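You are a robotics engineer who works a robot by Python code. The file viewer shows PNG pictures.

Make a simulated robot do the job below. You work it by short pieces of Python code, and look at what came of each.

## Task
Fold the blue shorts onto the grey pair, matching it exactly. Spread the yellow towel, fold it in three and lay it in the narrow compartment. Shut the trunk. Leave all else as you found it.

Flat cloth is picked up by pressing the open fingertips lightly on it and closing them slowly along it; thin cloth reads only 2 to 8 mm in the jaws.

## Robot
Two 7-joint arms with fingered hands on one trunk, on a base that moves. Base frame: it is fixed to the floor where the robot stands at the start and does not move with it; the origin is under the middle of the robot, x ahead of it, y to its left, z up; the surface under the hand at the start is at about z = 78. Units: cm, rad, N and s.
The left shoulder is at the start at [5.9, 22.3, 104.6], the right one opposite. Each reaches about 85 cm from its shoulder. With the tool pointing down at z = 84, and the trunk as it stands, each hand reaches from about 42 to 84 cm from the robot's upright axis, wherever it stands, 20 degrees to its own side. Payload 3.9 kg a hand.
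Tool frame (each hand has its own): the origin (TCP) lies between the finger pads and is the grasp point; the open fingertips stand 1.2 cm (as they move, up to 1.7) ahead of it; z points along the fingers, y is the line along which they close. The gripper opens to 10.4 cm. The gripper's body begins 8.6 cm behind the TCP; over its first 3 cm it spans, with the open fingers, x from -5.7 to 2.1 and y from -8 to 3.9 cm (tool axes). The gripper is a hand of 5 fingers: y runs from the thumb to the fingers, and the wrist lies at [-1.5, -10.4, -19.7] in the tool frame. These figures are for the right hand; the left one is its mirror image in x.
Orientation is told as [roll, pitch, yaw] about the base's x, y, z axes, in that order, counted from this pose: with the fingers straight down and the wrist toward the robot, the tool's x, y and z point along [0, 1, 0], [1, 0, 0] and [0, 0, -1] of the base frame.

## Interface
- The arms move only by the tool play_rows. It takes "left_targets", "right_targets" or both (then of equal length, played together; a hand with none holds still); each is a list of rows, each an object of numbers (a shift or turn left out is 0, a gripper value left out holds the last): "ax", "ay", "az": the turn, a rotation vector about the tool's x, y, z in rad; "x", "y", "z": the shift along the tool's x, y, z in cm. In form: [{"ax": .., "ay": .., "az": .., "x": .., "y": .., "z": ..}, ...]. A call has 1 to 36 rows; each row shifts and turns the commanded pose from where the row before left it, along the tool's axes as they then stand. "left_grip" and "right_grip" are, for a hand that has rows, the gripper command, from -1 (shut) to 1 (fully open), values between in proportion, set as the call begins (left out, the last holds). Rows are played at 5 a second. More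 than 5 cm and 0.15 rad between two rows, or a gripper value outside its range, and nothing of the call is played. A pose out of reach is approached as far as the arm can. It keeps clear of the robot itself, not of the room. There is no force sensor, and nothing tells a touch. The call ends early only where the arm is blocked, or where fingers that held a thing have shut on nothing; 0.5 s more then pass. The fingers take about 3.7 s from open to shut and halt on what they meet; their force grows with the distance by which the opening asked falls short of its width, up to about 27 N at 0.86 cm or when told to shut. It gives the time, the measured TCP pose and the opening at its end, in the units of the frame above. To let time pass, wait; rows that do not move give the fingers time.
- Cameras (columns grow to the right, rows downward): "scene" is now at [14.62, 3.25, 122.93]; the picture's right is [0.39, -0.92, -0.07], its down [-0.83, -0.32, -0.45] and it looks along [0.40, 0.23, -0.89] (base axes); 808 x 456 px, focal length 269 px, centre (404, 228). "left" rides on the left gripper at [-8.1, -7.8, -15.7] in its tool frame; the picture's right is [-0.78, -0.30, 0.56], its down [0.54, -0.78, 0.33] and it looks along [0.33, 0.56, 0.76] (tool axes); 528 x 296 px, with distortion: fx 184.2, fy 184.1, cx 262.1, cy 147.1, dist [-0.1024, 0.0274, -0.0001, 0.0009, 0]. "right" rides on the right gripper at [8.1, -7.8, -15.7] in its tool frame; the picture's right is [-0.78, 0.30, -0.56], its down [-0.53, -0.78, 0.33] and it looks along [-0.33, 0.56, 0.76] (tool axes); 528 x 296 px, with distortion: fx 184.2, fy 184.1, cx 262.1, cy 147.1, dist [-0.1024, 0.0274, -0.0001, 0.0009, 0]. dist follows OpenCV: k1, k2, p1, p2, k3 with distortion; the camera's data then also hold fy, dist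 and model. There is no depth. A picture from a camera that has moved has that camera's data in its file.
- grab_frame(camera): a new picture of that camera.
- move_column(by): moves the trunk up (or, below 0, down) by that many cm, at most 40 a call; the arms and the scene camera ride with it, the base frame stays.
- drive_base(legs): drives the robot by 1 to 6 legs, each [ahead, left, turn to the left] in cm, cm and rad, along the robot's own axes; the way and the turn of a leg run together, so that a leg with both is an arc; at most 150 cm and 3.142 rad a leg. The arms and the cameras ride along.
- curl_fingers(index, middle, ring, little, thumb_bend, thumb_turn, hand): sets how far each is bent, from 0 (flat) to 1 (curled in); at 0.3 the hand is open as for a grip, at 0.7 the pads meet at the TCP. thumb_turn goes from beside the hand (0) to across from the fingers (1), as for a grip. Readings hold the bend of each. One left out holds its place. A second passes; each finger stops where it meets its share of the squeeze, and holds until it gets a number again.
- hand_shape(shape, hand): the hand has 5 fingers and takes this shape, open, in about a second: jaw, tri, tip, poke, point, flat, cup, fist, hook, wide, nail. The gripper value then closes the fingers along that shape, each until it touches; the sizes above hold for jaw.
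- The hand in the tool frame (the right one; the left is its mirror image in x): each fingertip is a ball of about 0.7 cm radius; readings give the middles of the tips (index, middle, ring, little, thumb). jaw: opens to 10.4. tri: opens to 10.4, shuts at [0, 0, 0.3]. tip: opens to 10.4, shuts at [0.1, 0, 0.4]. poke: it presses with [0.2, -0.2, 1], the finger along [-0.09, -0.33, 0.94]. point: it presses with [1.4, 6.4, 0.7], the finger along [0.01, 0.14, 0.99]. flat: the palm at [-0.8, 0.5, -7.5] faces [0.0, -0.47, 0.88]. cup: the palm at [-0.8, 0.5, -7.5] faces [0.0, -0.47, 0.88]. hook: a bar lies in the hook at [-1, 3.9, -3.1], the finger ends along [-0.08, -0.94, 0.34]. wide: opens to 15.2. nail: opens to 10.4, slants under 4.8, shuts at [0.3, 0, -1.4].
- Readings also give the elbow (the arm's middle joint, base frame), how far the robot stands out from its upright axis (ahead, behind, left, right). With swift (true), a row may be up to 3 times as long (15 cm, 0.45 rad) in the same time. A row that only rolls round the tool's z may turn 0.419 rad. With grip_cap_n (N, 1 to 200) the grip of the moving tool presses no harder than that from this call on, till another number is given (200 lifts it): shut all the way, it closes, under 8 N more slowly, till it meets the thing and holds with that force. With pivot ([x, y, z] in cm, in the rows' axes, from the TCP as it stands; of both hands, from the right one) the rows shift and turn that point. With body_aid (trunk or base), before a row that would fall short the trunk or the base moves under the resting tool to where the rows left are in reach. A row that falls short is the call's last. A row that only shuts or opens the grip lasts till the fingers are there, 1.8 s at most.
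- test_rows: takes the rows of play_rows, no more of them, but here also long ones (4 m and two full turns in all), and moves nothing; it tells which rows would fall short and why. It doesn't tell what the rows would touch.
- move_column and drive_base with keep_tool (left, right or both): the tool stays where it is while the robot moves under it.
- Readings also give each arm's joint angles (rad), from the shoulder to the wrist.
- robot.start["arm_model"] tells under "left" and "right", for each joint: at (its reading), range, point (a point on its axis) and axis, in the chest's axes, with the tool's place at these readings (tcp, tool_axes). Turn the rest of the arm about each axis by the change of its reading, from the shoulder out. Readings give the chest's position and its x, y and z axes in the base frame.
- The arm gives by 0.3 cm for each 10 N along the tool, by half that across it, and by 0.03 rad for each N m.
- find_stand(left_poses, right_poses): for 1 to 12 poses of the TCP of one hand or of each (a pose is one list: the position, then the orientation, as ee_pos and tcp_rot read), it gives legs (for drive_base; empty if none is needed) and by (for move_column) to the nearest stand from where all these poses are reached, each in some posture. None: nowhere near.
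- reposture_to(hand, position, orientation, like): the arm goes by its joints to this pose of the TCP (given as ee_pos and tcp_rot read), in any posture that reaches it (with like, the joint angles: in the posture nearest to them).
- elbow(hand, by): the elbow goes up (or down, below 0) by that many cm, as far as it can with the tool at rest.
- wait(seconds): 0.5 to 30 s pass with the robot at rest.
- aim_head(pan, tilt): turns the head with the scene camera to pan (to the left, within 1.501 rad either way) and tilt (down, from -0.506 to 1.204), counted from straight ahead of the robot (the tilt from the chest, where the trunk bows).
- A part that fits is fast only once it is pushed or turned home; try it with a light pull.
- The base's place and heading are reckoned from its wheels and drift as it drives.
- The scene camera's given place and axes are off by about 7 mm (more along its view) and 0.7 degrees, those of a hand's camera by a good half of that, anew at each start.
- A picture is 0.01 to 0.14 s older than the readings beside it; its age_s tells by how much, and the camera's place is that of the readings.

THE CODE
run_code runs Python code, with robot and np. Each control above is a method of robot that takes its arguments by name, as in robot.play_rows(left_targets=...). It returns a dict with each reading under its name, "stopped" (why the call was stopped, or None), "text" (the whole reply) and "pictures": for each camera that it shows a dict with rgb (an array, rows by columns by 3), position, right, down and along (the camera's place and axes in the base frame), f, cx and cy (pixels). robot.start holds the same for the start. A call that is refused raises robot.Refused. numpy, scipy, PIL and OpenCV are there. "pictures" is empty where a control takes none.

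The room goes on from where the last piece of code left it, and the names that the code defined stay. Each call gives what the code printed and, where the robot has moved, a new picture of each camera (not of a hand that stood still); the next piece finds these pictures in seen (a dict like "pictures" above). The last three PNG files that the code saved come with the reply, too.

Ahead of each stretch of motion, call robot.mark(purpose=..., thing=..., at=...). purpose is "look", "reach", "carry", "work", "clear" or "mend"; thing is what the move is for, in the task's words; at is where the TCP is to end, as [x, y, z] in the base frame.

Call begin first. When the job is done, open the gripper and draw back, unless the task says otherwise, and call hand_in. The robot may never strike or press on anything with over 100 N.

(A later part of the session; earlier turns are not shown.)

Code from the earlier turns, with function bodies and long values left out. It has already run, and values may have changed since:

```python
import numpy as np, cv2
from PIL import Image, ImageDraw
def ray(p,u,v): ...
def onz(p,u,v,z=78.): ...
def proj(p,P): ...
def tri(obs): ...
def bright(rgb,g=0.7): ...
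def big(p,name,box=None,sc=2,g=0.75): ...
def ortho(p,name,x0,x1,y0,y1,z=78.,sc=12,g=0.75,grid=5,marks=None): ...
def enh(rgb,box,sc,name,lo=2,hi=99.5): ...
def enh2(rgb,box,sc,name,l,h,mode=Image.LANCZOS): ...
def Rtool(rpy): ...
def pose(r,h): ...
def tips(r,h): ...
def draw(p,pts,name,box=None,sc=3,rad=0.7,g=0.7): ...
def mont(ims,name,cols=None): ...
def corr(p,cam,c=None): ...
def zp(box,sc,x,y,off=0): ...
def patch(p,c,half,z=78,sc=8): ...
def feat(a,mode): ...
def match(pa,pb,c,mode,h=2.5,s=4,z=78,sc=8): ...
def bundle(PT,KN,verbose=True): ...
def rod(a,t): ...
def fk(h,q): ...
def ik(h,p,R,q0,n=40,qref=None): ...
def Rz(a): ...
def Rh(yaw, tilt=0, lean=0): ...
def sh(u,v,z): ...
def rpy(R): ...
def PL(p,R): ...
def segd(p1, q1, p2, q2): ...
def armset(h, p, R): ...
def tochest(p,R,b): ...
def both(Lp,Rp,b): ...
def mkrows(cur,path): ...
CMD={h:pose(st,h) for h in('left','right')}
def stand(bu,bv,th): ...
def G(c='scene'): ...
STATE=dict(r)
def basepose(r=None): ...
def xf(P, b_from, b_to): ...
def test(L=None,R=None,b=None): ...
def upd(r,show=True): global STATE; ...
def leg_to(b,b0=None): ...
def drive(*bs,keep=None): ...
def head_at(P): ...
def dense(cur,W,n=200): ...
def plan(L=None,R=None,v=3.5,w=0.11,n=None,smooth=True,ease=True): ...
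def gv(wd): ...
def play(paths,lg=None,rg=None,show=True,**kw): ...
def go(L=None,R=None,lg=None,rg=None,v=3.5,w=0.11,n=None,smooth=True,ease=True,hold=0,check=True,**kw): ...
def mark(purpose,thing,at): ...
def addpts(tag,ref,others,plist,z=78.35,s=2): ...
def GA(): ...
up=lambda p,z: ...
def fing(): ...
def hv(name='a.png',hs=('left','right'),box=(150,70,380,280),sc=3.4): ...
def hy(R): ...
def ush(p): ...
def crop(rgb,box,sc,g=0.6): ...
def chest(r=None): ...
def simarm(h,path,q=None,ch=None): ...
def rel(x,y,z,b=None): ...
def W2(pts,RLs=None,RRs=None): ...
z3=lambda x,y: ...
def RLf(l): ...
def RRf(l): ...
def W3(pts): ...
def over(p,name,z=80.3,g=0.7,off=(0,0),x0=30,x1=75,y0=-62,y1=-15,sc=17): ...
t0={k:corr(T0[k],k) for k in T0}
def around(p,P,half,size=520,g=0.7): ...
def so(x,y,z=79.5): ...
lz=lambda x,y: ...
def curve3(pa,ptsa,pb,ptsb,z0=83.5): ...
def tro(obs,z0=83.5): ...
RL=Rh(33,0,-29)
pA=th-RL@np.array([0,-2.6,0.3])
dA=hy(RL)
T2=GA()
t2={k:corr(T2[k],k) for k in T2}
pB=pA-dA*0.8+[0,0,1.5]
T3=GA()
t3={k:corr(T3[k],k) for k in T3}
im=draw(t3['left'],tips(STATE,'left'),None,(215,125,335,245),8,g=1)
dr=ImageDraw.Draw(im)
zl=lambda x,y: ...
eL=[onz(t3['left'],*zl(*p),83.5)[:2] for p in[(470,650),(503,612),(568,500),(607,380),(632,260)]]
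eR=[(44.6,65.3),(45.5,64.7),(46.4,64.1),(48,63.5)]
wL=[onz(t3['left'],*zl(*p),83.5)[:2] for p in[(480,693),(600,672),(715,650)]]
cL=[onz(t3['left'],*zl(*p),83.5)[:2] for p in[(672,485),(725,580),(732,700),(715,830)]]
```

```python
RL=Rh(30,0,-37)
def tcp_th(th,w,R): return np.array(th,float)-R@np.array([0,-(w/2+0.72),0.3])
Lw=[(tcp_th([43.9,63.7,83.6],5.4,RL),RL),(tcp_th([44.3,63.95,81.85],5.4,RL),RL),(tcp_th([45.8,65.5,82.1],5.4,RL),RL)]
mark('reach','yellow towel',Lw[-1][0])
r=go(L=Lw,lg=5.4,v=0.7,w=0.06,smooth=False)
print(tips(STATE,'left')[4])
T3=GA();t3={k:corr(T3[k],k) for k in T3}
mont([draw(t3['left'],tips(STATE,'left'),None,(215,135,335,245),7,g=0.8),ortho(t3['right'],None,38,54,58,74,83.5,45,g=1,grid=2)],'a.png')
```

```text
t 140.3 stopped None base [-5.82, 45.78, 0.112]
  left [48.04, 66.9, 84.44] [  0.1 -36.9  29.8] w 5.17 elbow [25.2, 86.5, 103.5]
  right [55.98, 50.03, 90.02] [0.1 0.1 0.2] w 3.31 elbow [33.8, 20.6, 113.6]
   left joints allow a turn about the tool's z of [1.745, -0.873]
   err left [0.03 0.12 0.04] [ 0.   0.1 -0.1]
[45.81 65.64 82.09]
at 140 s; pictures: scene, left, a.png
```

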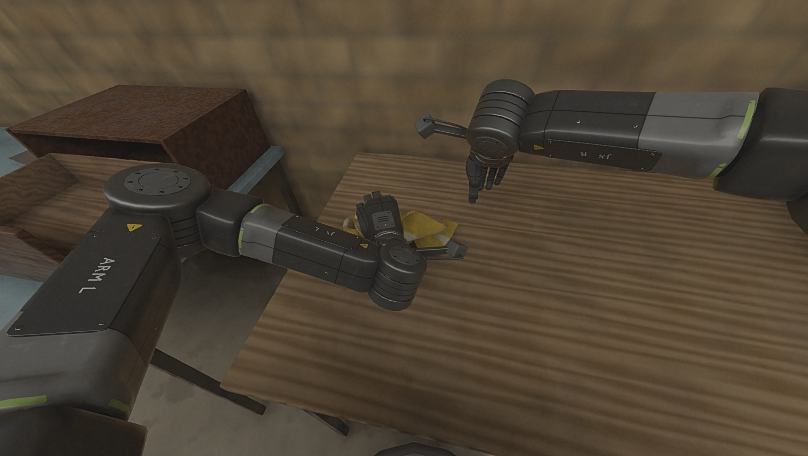

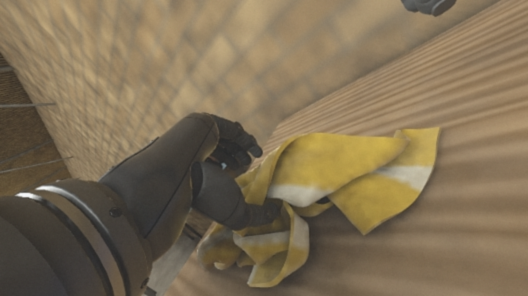

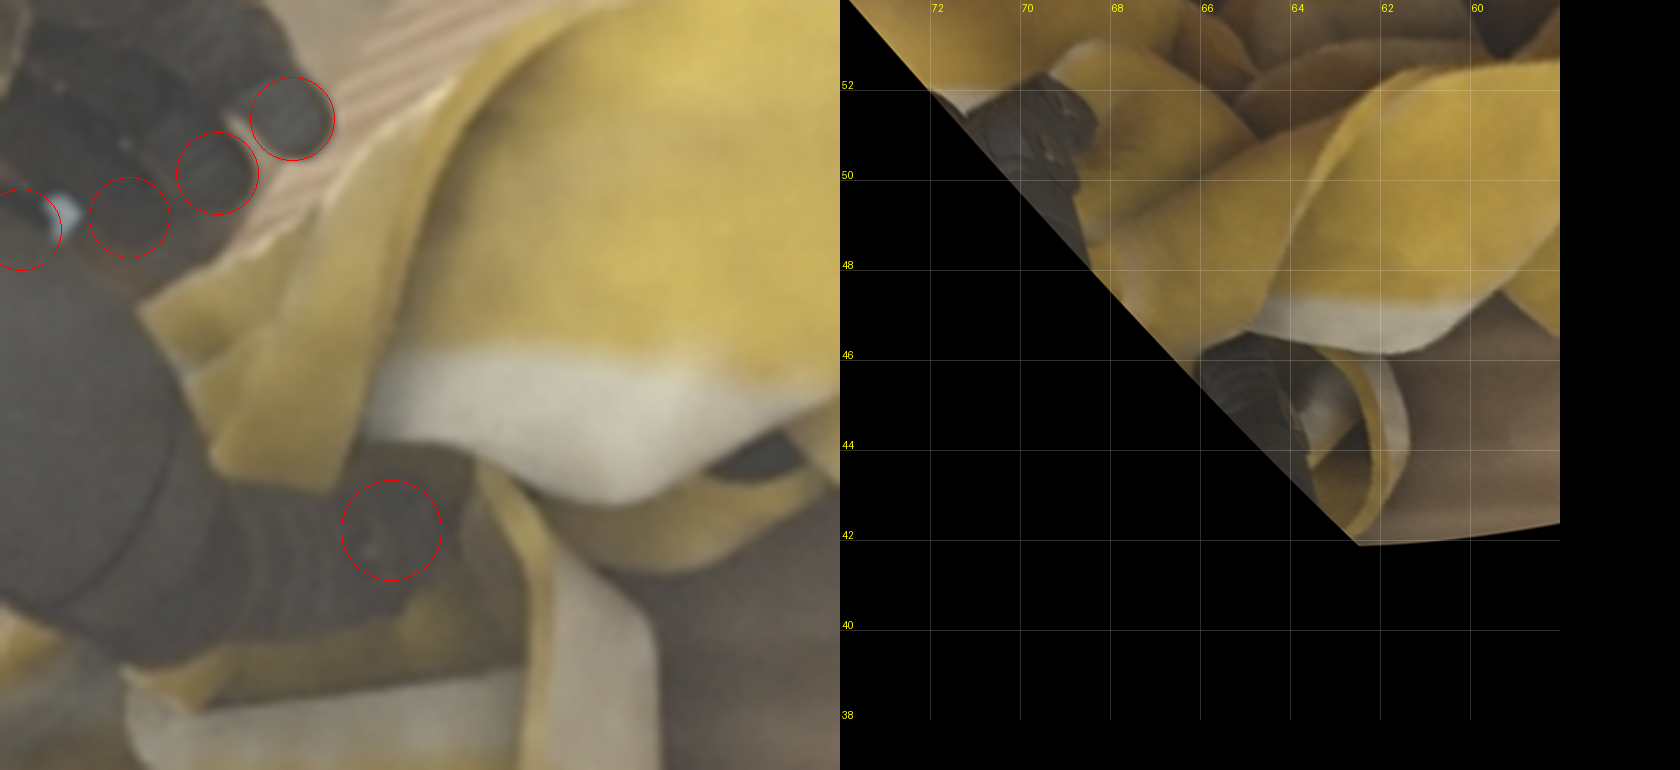

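```python
RL2=RL@rod([0,0,1.],np.radians(-40))
th=np.array([45.7,66.0,82.55])
Lw=[(tcp_th([45.8,65.7,82.3],5.4,RL@rod([0,0,1.],np.radians(-20))),RL@rod([0,0,1.],np.radians(-20))),(tcp_th(th,5.4,RL2),RL2)]
r=go(L=Lw,w=0.12)
print(tips(STATE,'left'))
T3=GA();t3={k:corr(T3[k],k) for k in T3}
mont([draw(t3['left'],tips(STATE,'left'),None,(215,135,335,245),7,g=0.8),ortho(t3['right'],None,38,54,58,74,83.5,45,g=1,grid=2)],'a.png')
```

```text
t 142.4 stopped None base [-5.82, 45.79, 0.112]
  left [46.29, 68.98, 84.4] [-26.  -27.4  76.5] w 5.17 elbow [27.8, 80.6, 109.8]
  right [55.99, 50.02, 90.03] [0.1 0.1 0.2] w 3.31 elbow [33.8, 20.6, 113.71]
   left joints allow a turn about the tool's z of [2.269, 0.0]
   err left [0.03 0.12 0.03] [-0.1 -0.1 -0. ]
[[47.72 71.8  85.93]
 [46.29 72.43 85.25]
 [44.67 73.09 84.84]
 [42.9  73.55 85.31]
 [45.74 66.1  82.53]]
at 143 s; pictures: scene, left, a.png
```

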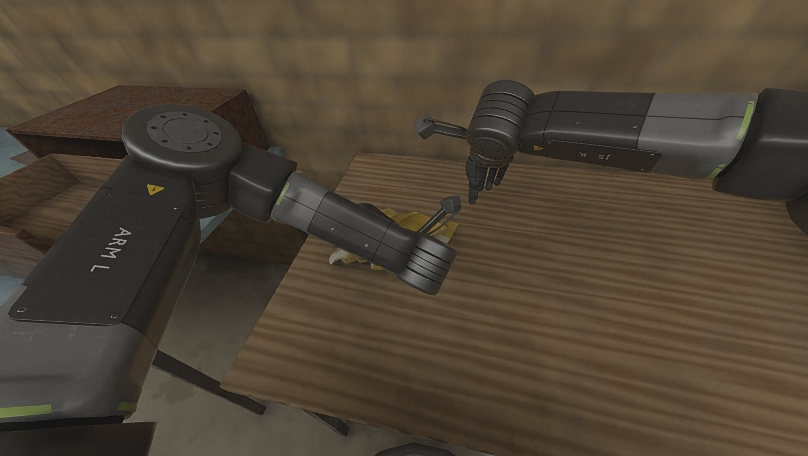

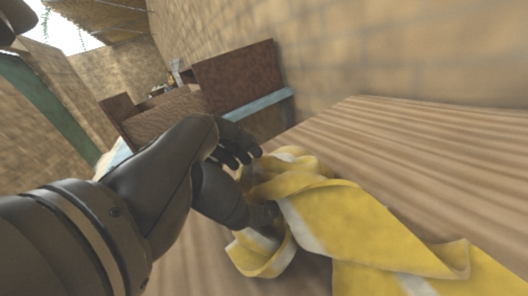

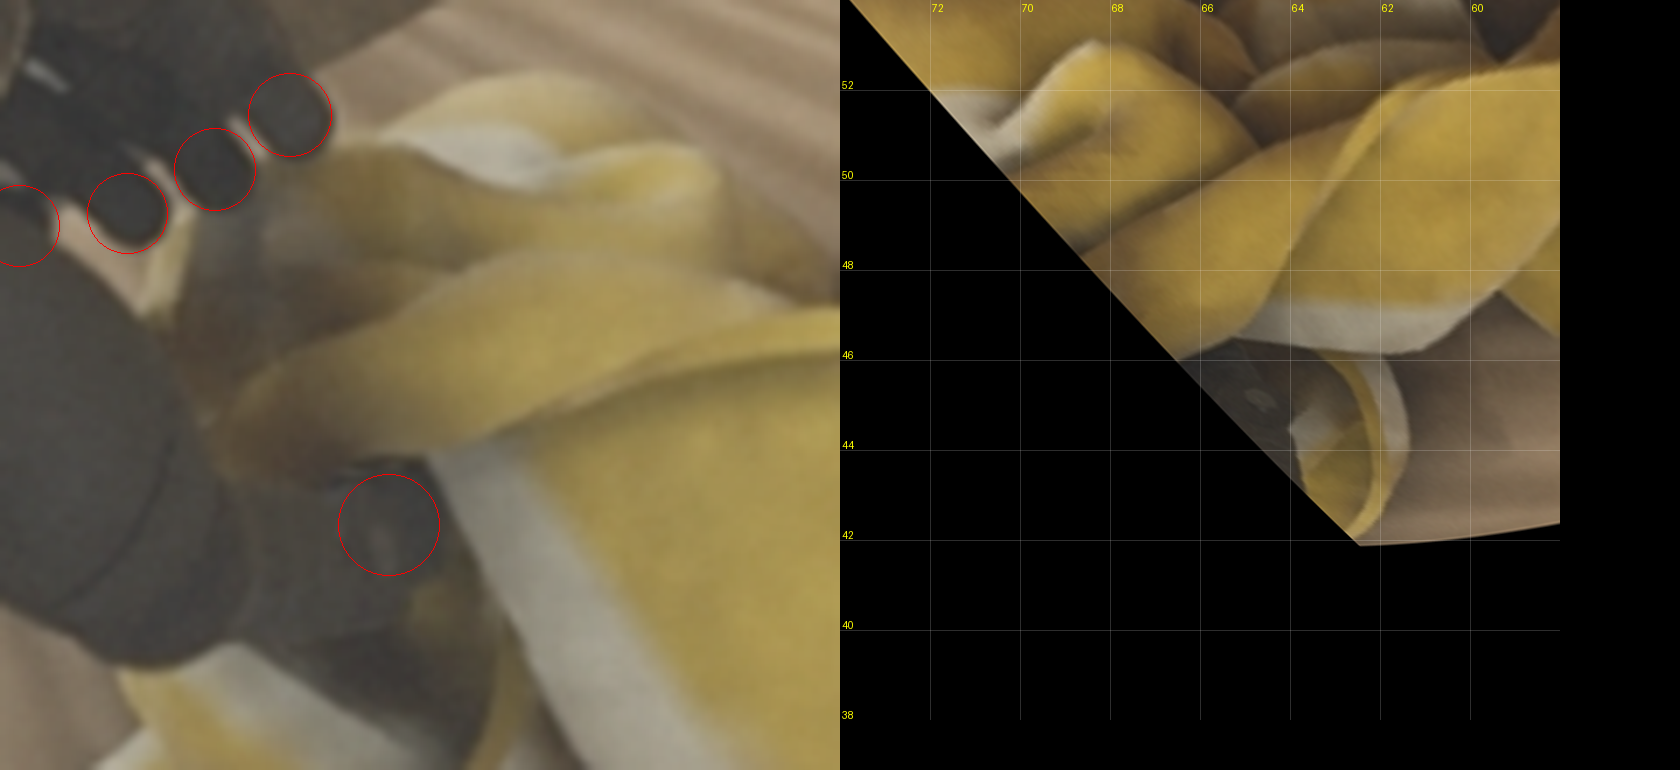

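```python
p0=CMD['left'][0].copy(); yv=RL2[:,1]
mark('work','yellow towel',p0-2.0*yv)
r=play({'left':[(p0-2.0*yv*min(1,(i+1)/10),RL2) for i in range(12)]},lg=0)
print(STATE['left_bend'],tips(STATE,'left'))
pA2=np.array([44.5,68,88.5]);RLh=Rh(35,0,-25)
r=go(L=[(CMD['left'][0]+[-0.2,0.2,2.2],RL2),(pA2,RLh)],v=1.5,w=0.12)
T4=GA();t4={k:corr(T4[k],k) for k in T4}
mont([around(t4['left'],pA2,9,780,1),around(t4['right'],[50,60,82],14,780,1)],'a.png',2)
```

```text
t 145.3 stopped None base [-5.82, 45.78, 0.112]
  left [45.88, 67.26, 83.48] [-26.  -27.4  76.4] w 0.0 elbow [28.6, 78.5, 109.8]
  right [55.99, 50.0, 90.02] [0.1 0.1 0.2] w 3.31 elbow [33.8, 20.6, 113.6]
   left joints allow a turn about the tool's z of [2.443, 0.0]
   err left [0.04 0.13 0.04] [-0.1 -0.1 -0.1]
[0.69, 0.71, 0.71, 0.72, 0.7, 1.0] [[46.6  67.37 83.51]
 [45.48 67.93 82.8 ]
 [43.62 68.39 82.23]
 [41.73 68.74 82.8 ]
 [45.83 66.37 82.7 ]]
t 147.6 stopped None base [-5.82, 45.78, 0.112]
  left [44.51, 68.12, 88.51] [  0.  -25.   35.3] w 0.0 elbow [23.3, 84.0, 118.3]
  right [55.99, 50.02, 90.0] [0.1 0.2 0.1] w 3.31 elbow [33.8, 20.6, 113.6]
   left joints allow a turn about the tool's z of [1.396, -0.873]
   err left [0.01 0.12 0.01] [-0.   0.   0.3]
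at 148 s; pictures: scene, left, a.png
```

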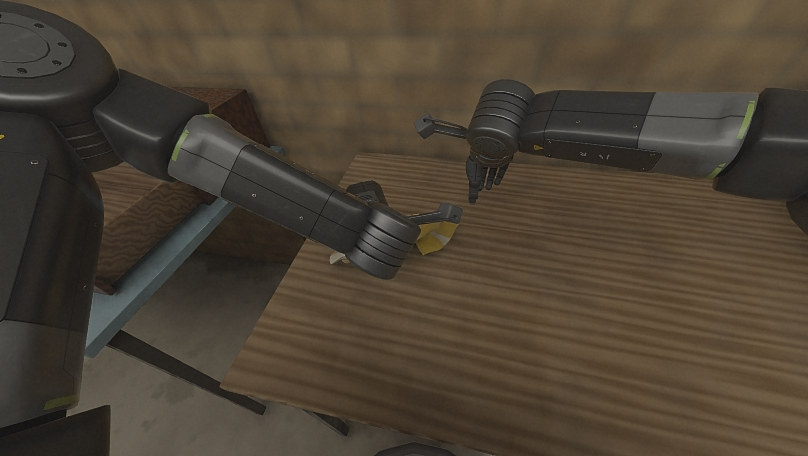

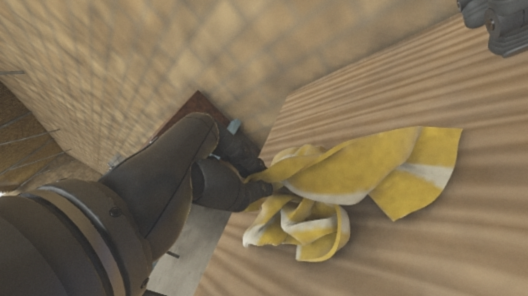

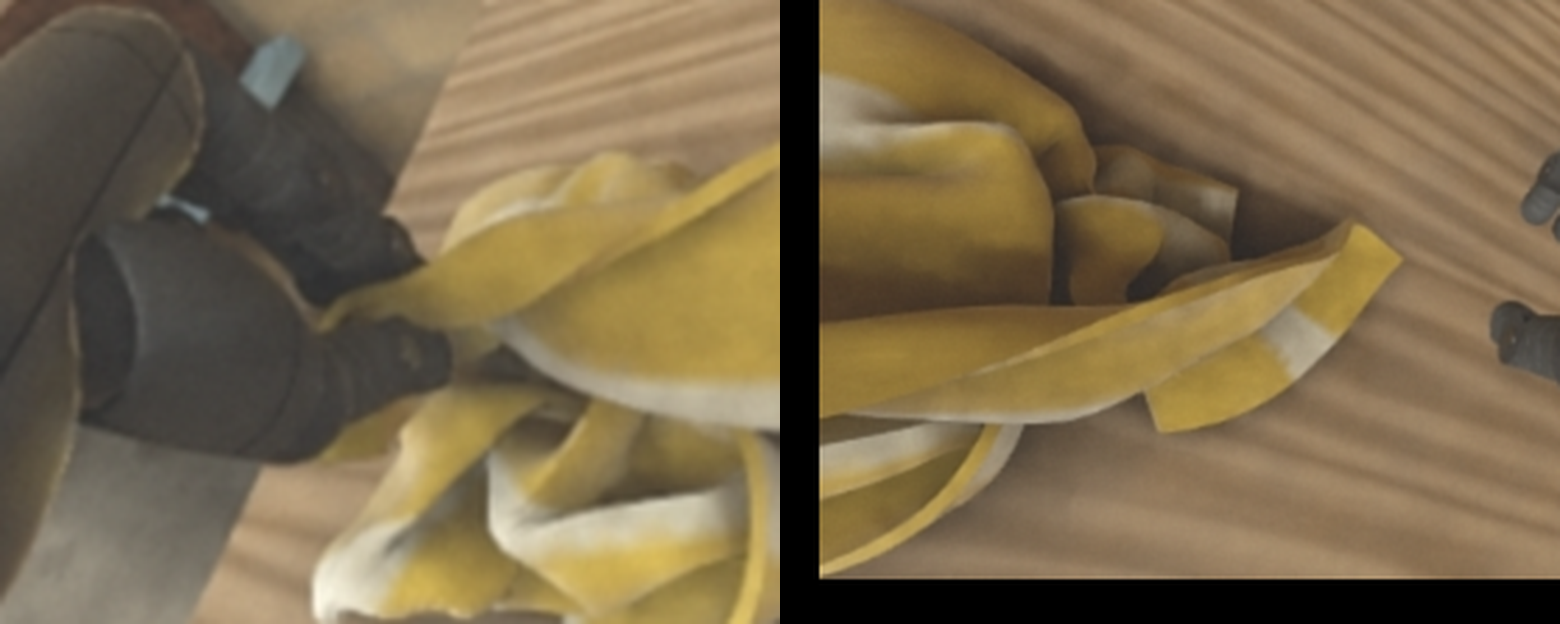

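```python
mont([ortho(t4['right'],None,44,62,46,64,78.5,42,g=1,grid=2),ortho(t4['left'],None,44,62,46,64,78.5,42,g=1,grid=2)],'a.png')
RR=Rh(-5)
pC=np.array([55.5,53.7,79.1])
print(test(None,[(up(pC,3),RR),(pC,RR)]))
print(t4['left']['position'],pC+RR@[8.1,-7.8,-15.7],pC+RR@[-1.5,-10.4,-19.7], CMD['left'][0]+CMD['left'][1]@[1.5,-10.4,-19.7])
```

```text
every row is in reach
[37.89 52.86 99.49] [48.44 62.45 94.8 ] [45.01 53.11 98.8 ] [ 29.1   59.05 101.96]
at 148 s; pictures: scene, a.png
```

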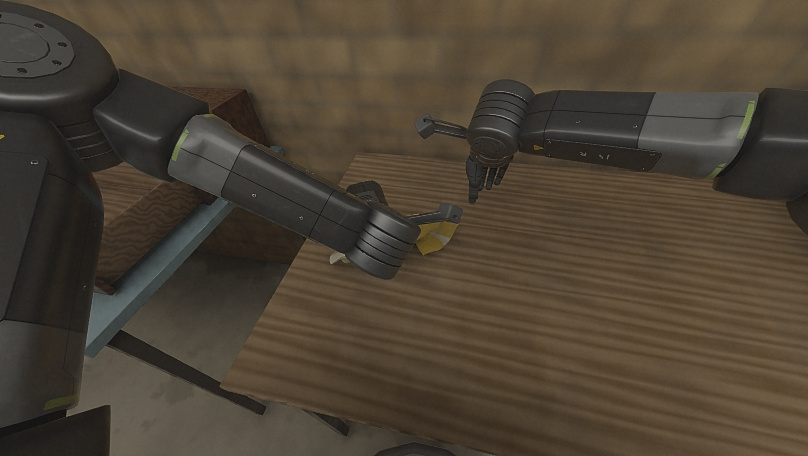

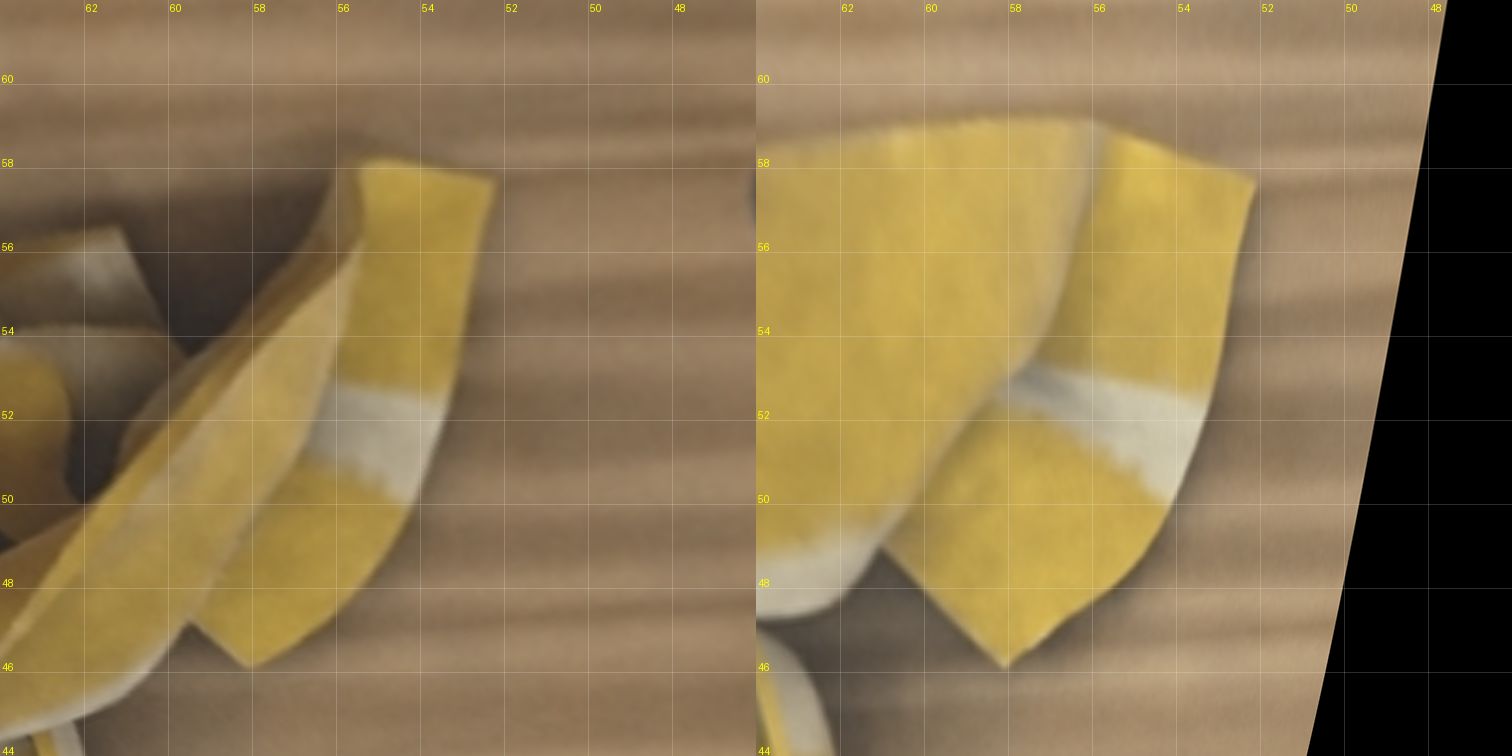

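```python
RR=Rh(5); RLh=Rh(10,0,-25); pA2=np.array([42.8,67.6,87.7])
pC=np.array([53.15,53.85,0])+2.4*hy(RR); pC[2]=79.1
mark('reach','yellow towel',pC)
r=go(L=[(pA2,RLh),(pA2,RLh)],R=[(pC+[0.3,-1.2,4.5],RR),(up(pC,1.2),RR)],rg=3.4,v=2,w=0.12,show=False)
r=go(R=[(pC,RR)],n=3,hold=1)
print(tips(STATE,'right'))
hv('a.png',box=(150,70,480,280),sc=2.4)
```

```text
t 150.8 stopped None base [-5.82, 45.78, 0.112]
  left [42.8, 67.8, 87.74] [ -0.2 -25.   10.1] w 0.0 elbow [18.0, 92.7, 114.2]
  right [55.48, 54.11, 79.36] [-0.2  0.2  5.3] w 3.58 elbow [35.1, 24.3, 107.9]
   right joints allow a turn about the tool's z of [1.396, -0.873]
   err right [-0.06  0.05  0.26] [-0.2  0.2  0.3]
[[57.77 54.88 78.98]
 [57.92 53.2  78.98]
 [58.25 51.53 79.26]
 [58.43 50.17 80.67]
 [52.98 53.91 79.13]]
at 151 s; pictures: scene, right, left, a.png
```

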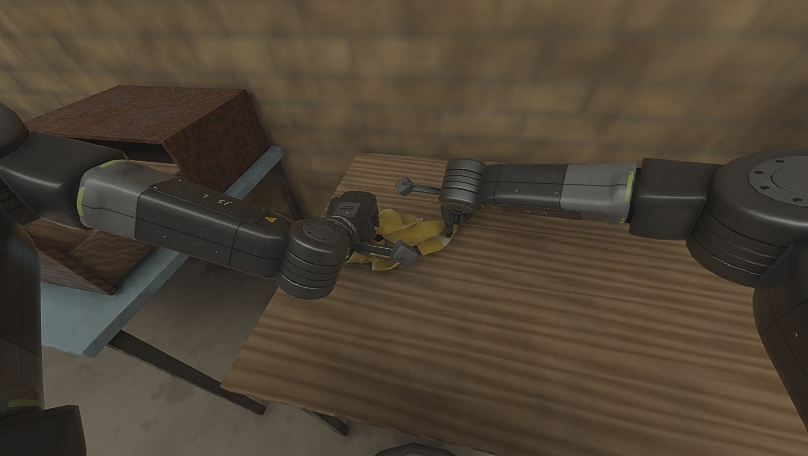

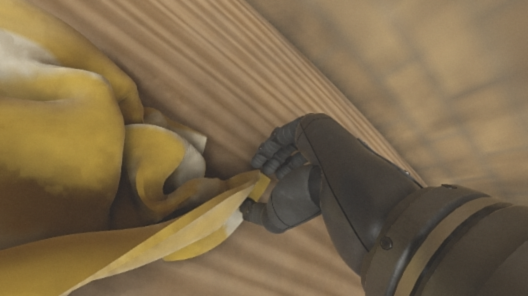

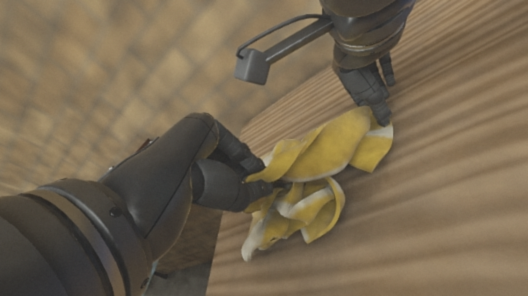

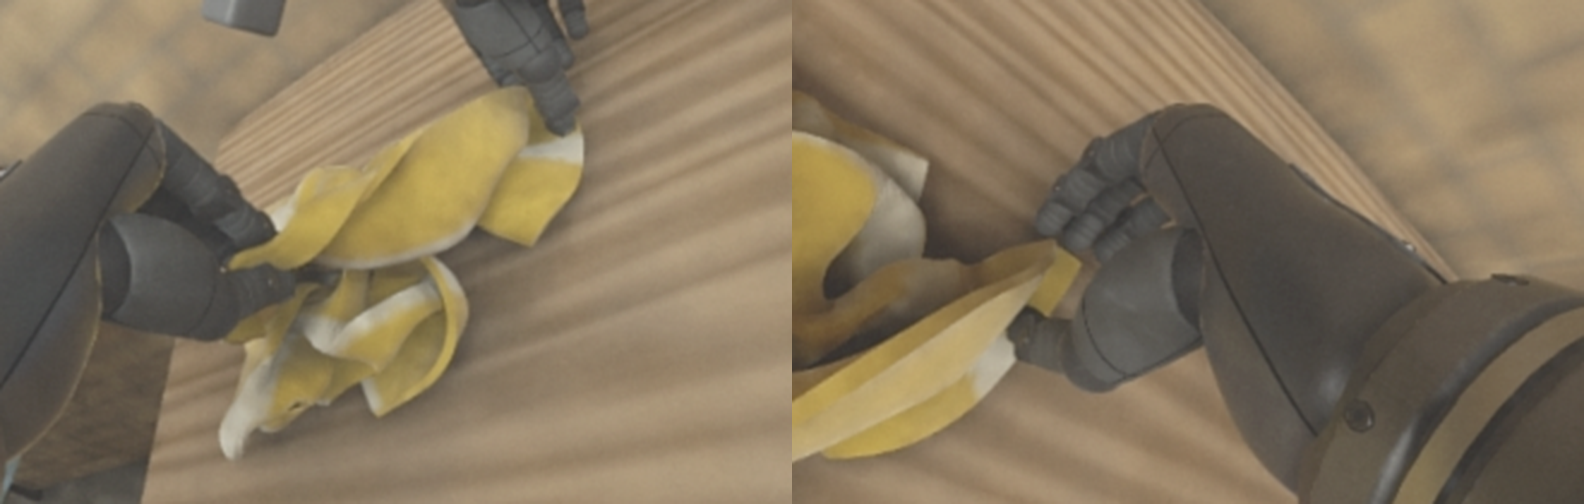

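```python
RR=Rh(5,0,2)
mark('work','yellow towel',up(pC,8))
r=play({'right':[(pC-hy(RR)*0.3*min(1,(i+1)/3),RR) for i in range(8)]},rg=0)
print(STATE['right_bend'],tips(STATE,'right'))
hv('b.png',box=(150,70,480,280),sc=2.4)
r=go(R=[(pC+[-1.5,-0.5,2.5],RR),(pC+[-5,-4,8],Rh(0,0,-10))],v=1.5)
hv('a.png',box=(100,40,480,296),sc=2.1)
```

```text
t 152.9 stopped None base [-5.82, 45.79, 0.112]
  left [42.8, 67.8, 87.72] [ -0.2 -25.   10.1] w 0.0 elbow [18.0, 92.7, 114.2]
  right [55.2, 54.17, 79.38] [0.1 2.  5.3] w 0.0 elbow [35.1, 24.4, 107.9]
   right joints allow a turn about the tool's z of [1.222, -0.873]
   err right [-0.04  0.14  0.28] [0.1 0.  0.3]
[0.7, 0.71, 0.72, 0.72, 0.65, 1.0] [[55.24 54.79 78.96]
 [55.41 53.11 78.99]
 [55.38 51.31 79.3 ]
 [55.76 49.87 80.57]
 [53.7  54.06 79.06]]
t 156.8 stopped None base [-5.82, 45.78, 0.112]
  left [42.82, 67.79, 87.73] [ -0.2 -25.   10.1] w 0.0 elbow [18.0, 92.7, 114.2]
  right [50.52, 50.14, 87.15] [ 0.  -9.8  0.3] w 0.0 elbow [33.7, 19.5, 113.5]
   right joints allow a turn about the tool's z of [5.061, -1.047]
   err right [-0.02  0.08  0.05] [-0.   0.2  0.3]
at 157 s; pictures: scene, right, b.png, a.png
```

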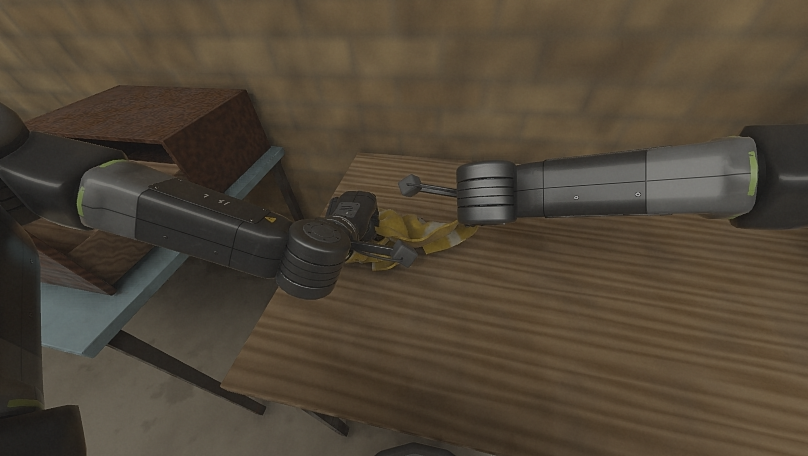

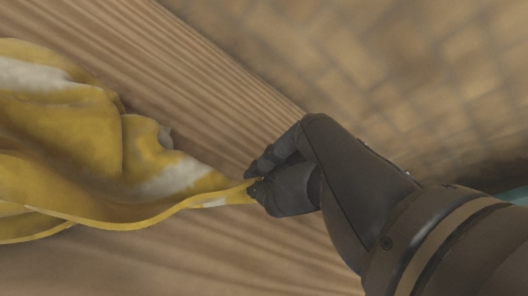

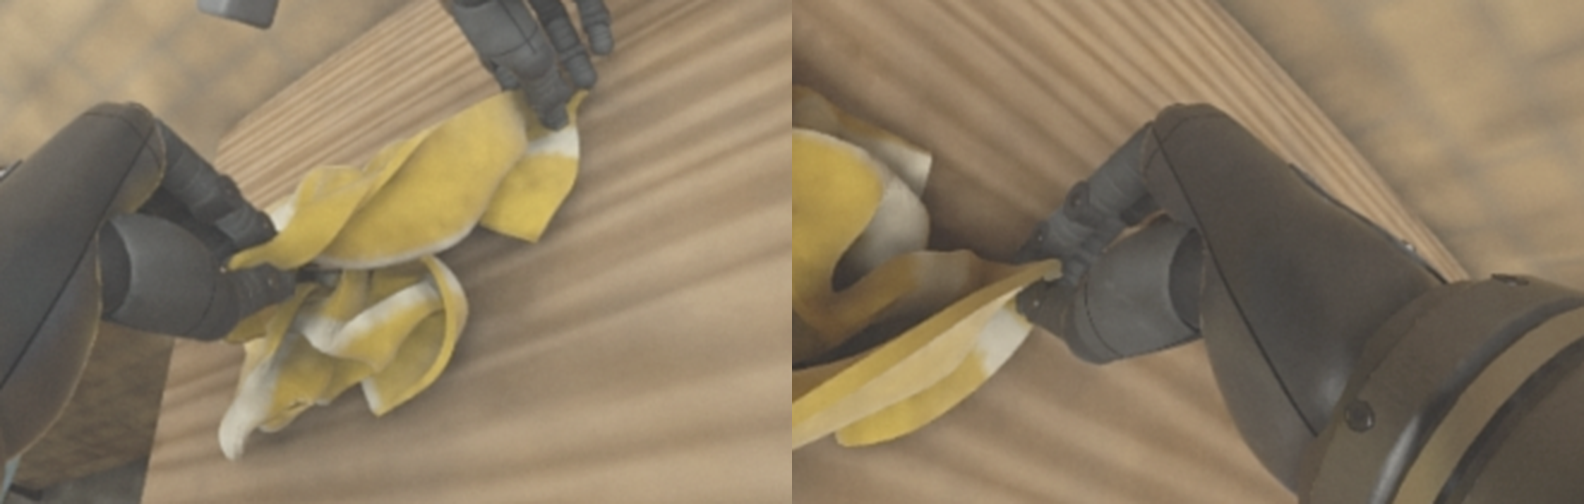

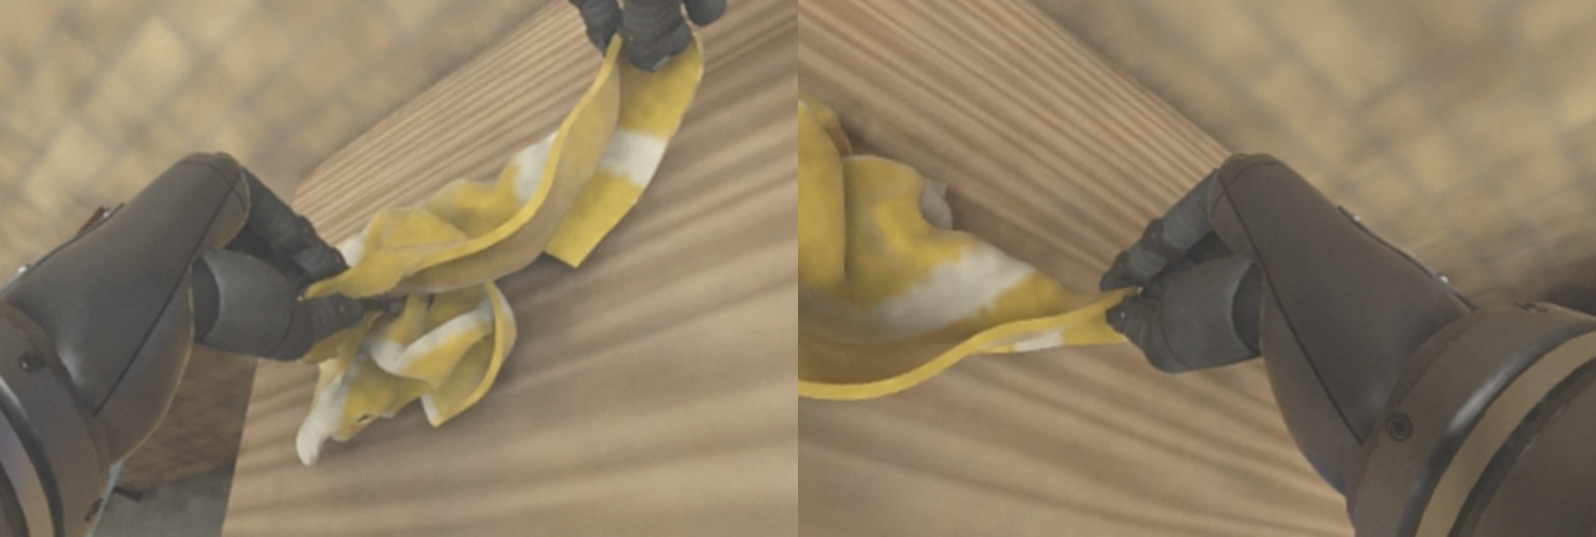

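```python
hd=np.degrees(basepose()[2])
Lw=[(np.array([46,67,100]),Rh(8,0,-25)),(rel(55,11.3,130),Rh(hd,0,-50))]
Rw=[(np.array([49.5,45.5,100]),Rh(5,0,-22)),(rel(55,-11.3,130),Rh(hd,0,-50))]
P=plan(L=Lw,R=Rw,v=2.5)
for h in P:
    o=simarm(h,P[h]); print(h,o[-1])
mark('work','yellow towel',Lw[-1][0])
r=go(L=Lw,R=Rw,v=2.5)
r=upd(robot.aim_head(pan=0,tilt=0.45),False)
T5=GA();t5={k:corr(T5[k],k) for k in T5}
big(T5['scene'],'a.png',(220,0,600,456),2.5,0.7)
```

```text
left (array([ 2.78,  0.62, -1.83,  1.84,  1.01, -1.19,  1.38]), array([ 10.32,  87.55, 128.47]), np.float64(1.3578060972188677e-06))
right (array([ 2.64,  0.63, -1.65,  1.83, -2.19,  1.29, -1.83]), array([ 21.65,   8.5 , 126.22]), np.float64(8.84081597015801e-07))
t 161.3 stopped None base [-5.82, 45.78, 0.112]
  left [47.42, 63.16, 130.08] [ -0.2 -49.8   6.3] w 0.0 elbow [12.6, 88.4, 126.4]
  right [50.06, 40.87, 130.02] [  0.1 -49.8   6.7] w 0.0 elbow [21.5, 8.5, 126.4]
   left joints allow a turn about the tool's z of [3.316, -2.443]
   right joints allow a turn about the tool's z of [5.236, -0.698]
   err left [-0.15  0.    0.08] [-0.2  0.2 -0.3]
   err right [-0.04  0.17  0.02] [0.  0.2 0.4]
at 163 s; pictures: scene, right, left, a.png
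```

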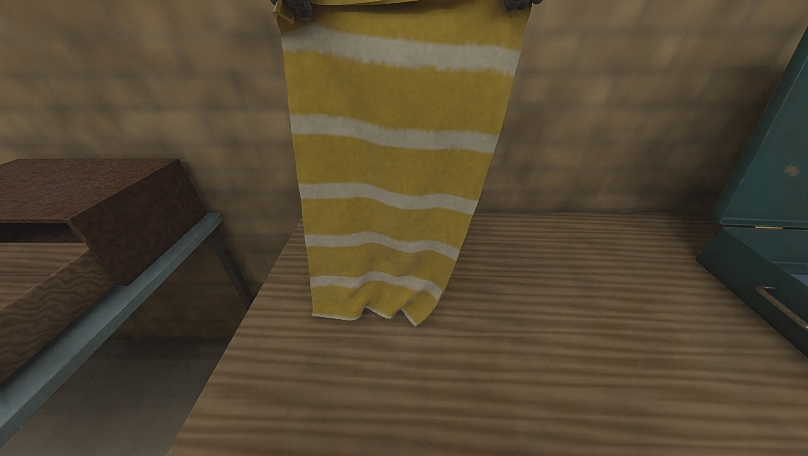

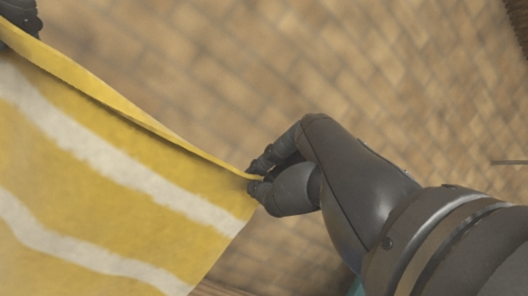

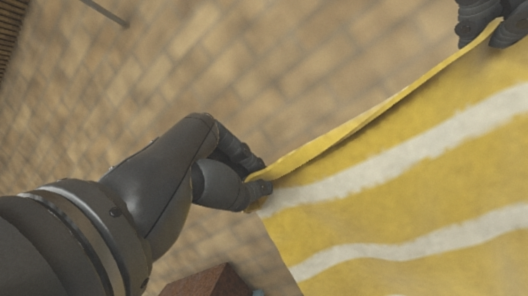

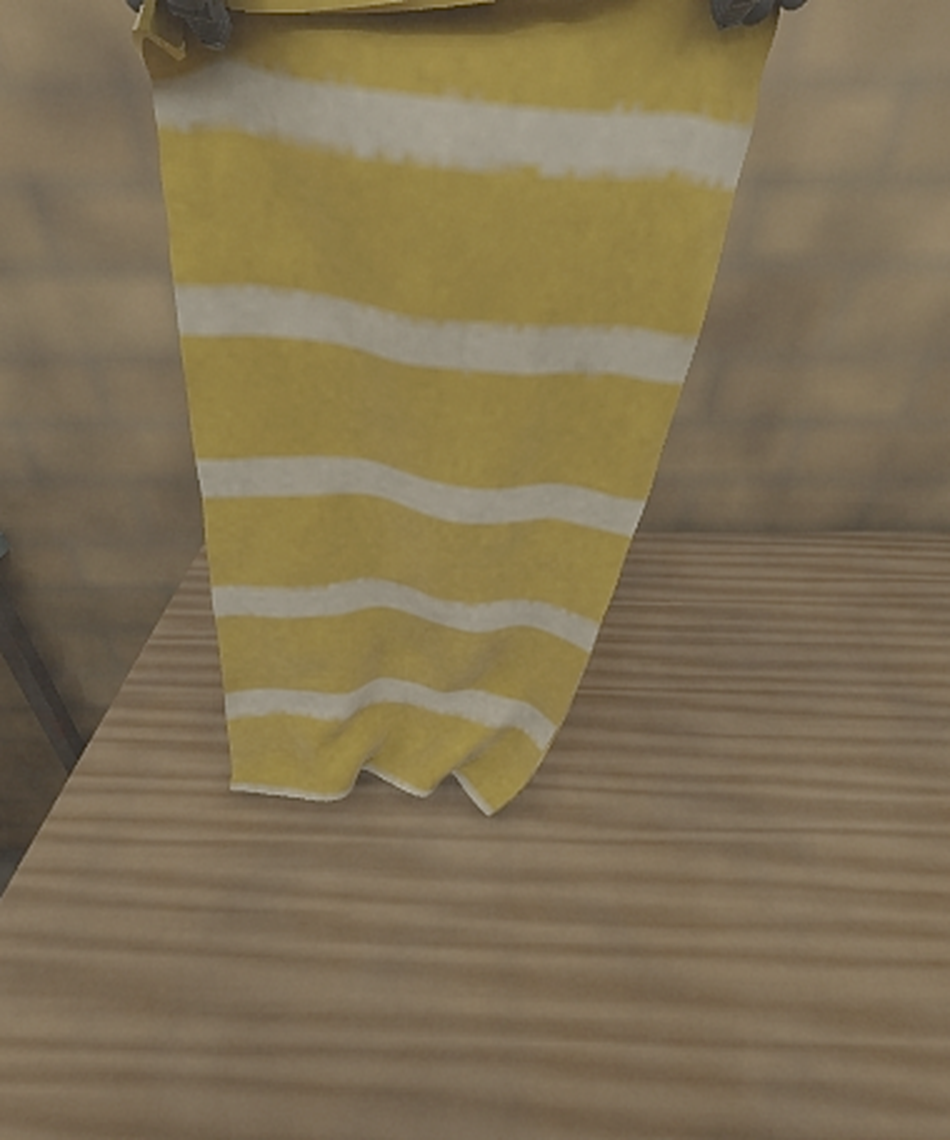

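```python
c=t5['scene'];b=basepose();n=Rz(b[2])[:,0]
def onplane(c,u,v,xr):
    d=ray(c,u,v);o=c['position'];t=(xr-(o-[b[0],b[1],0])@n)/(d@n);X=o+t*d;return Rz(-b[2])@(X-[b[0],b[1],0])
zz=lambda x,y:(220+x/2.5-.5,y/2.5-.5)
for p in[(155,95),(178,310),(200,478),(213,601),(226,705),(232,790),(746,155),(690,358),(637,518),(593,636),(550,738),(492,814)]: print(p,onplane(c,*zz(*p),55.5),Rz(-b[2])@(onz(c,*zz(*p),78.2)-[b[0],b[1],0]))
hv('a.png',box=(150,0,528,296),sc=2.1)
print([tri([(t5['right'],*a),(t5['scene'],*zz(*s))]) for a,s in[((228,243),(752,126))]])
```

```text
(155, 95) [ 55.5   14.49 126.59] [3459.7  1272.69   78.2 ]
(178, 310) [ 55.5   15.87 117.  ] [201.66  75.17  78.2 ]
(200, 478) [ 55.5   17.1  106.67] [108.61  40.35  78.2 ]
(213, 601) [55.5  18.52 96.64] [78.58 29.48 78.2 ]
(226, 705) [55.5 19.9 85.7] [62.41 23.43 78.2 ]
(232, 790) [55.5  21.75 74.36] [52.72 20.2  78.2 ]
(746, 155) [ 55.5  -13.45 124.05] [ 623.26 -219.02   78.2 ]
(690, 358) [ 55.5  -12.66 114.17] [161.44 -48.83  78.2 ]
(637, 518) [ 55.5  -11.22 103.48] [ 96.31 -23.61  78.2 ]
(593, 636) [55.5  -9.44 93.04] [ 72.12 -13.71  78.2 ]
(550, 738) [55.5  -7.02 81.39] [58.16 -7.54 78.2 ]
(492, 814) [55.5  -2.27 70.44] [50.27 -1.91 78.2 ]
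[(array([ 46.23,  40.3 , 125.3 ]), [array([6.2, 2.4]), array([-6. ,  1.6])])]
at 163 s; pictures: a.png
```

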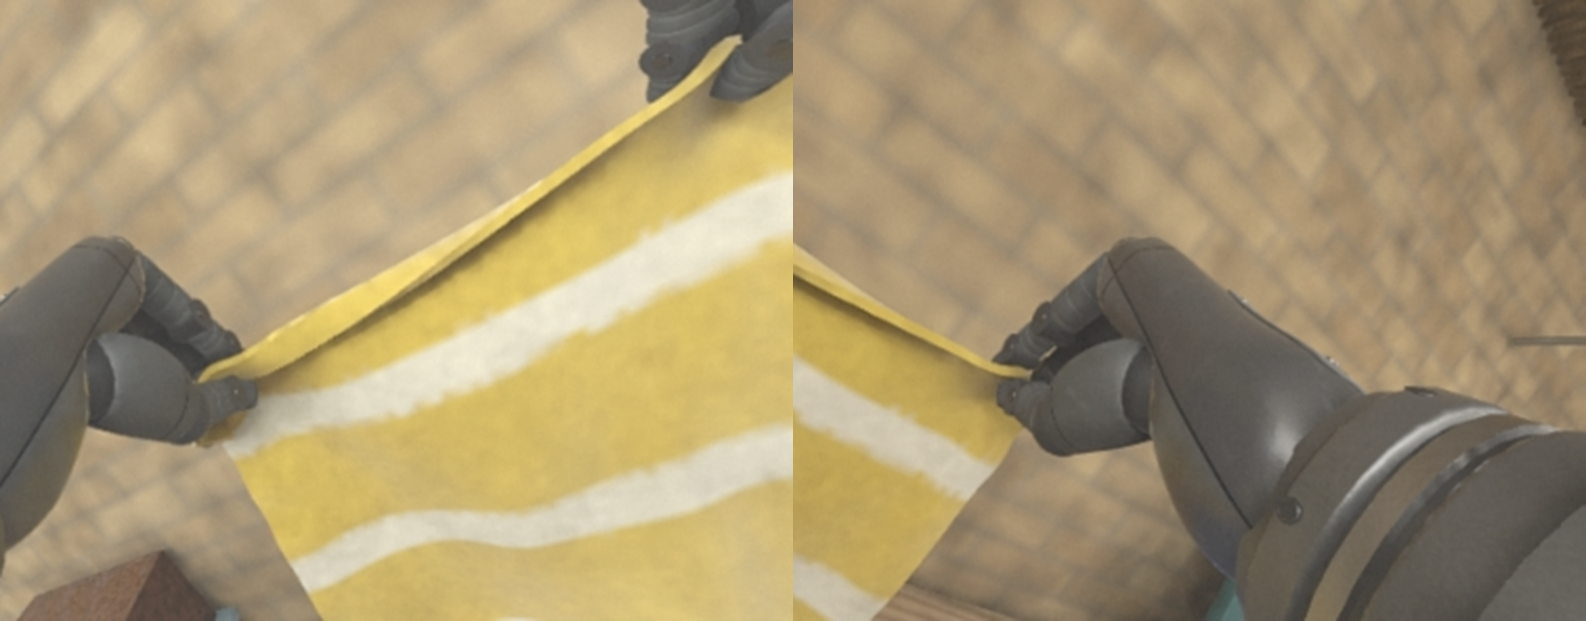

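```python
def torel(X,b=None):
    b=basepose() if b is None else b; return Rz(-b[2])@(np.array(X,float)-[b[0],b[1],0])
print([torel(onz(t0['scene'],*uv,78.1)) for uv in[(221,386),(300,406),(500,455)]],[torel(onz(t5['scene'],*uv,78.1)) for uv in[(480,213),(600,213)]])
BT=basepose().copy(); hd=np.degrees(BT[2])
def TW(pts,half=11.6,dz=2.3):
    L=[];R=[]
    for p in pts:
        x,z,l=p[:3]; d=p[3] if len(p)>3 else (0,dz)
        L.append((rel(x,half,z,BT),Rh(hd,0,-l)));R.append((rel(x+d[0],-half,z+d[1],BT),Rh(hd,0,-l)))
    return dict(L=L,R=R)
W1=TW([(62,134,55),(80,134,62),(80.7,130.3,60),(77,128,57),(66,116,42),(53,102.5,28)])
W2_=TW([(53,102.5,28),(40,89.5,22,(-.8,1.5)),(30,81,15,(-2,.3)),(28,79.6,12,(-2.3,0))])
B2=np.r_[rel(-15,0,0,BT)[:2],BT[2]]
print(test(W1['L']+W2_['L'],W1['R']+W2_['R'],[BT]*6+[B2]*4))
for h,k in(('left','L'),('right','R')):
    o=simarm(h,plan(**W1)[h]);print(o[-1],min(x[1][2] for x in o))
```

```text
[array([22.14, 34.8 , 78.1 ]), array([21.85, 20.95, 78.1 ]), array([21.41, -8.23, 78.1 ])] [array([ 92.49, -24.71,  78.1 ]), array([ 92.06, -64.29,  78.1 ])]
every row is in reach
(array([ 2.29,  0.73, -1.81,  2.22,  0.83, -1.38,  1.62]), array([ 17.4 ,  91.24, 118.  ]), np.float64(1.4971874337711745e-06)) 118.00077443599882
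(array([ 2.34,  0.72, -1.78,  2.18, -2.24,  1.37, -1.56]), array([ 26.13,   6.61, 119.13]), np.float64(1.3014514917198377e-06)) 119.12573999147791
at 163 s; pictures: scene
```

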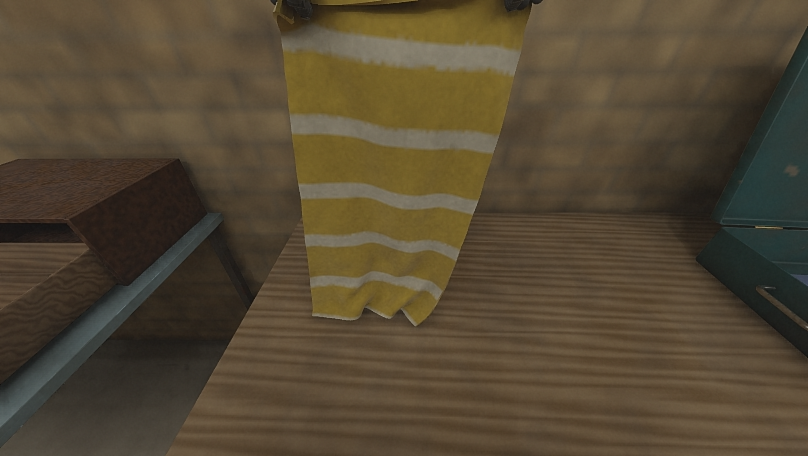

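```python
mark('work','yellow towel',rel(80,11.45,134,BT))
r=go(**TW([(57,134,52),(66,135,57),(80,134.3,62)],half=11.45),v=2.2)
T6=GA();t6={k:corr(T6[k],k) for k in T6}
big(T6['scene'],'a.png',(280,0,520,280),4,0.7)
```

```text
t 166.3 stopped None base [-5.82, 45.78, 0.112]
  left [72.22, 65.89, 134.54] [  0.1 -62.3   6.2] w 0.0 elbow [24.2, 76.4, 122.5]
  right [74.87, 43.6, 136.65] [ -0.2 -61.7   6.9] w 0.0 elbow [29.8, 25.1, 122.9]
   left joints allow a turn about the tool's z of [0.175, -0.698]
   right joints allow a turn about the tool's z of [0.524, -0.175]
   err left [-0.18 -0.21  0.24] [ 0.1 -0.3 -0.1]
   err right [-0.09  0.26  0.05] [-0.1  0.3  0.3]
at 167 s; pictures: scene, right, left, a.png
```

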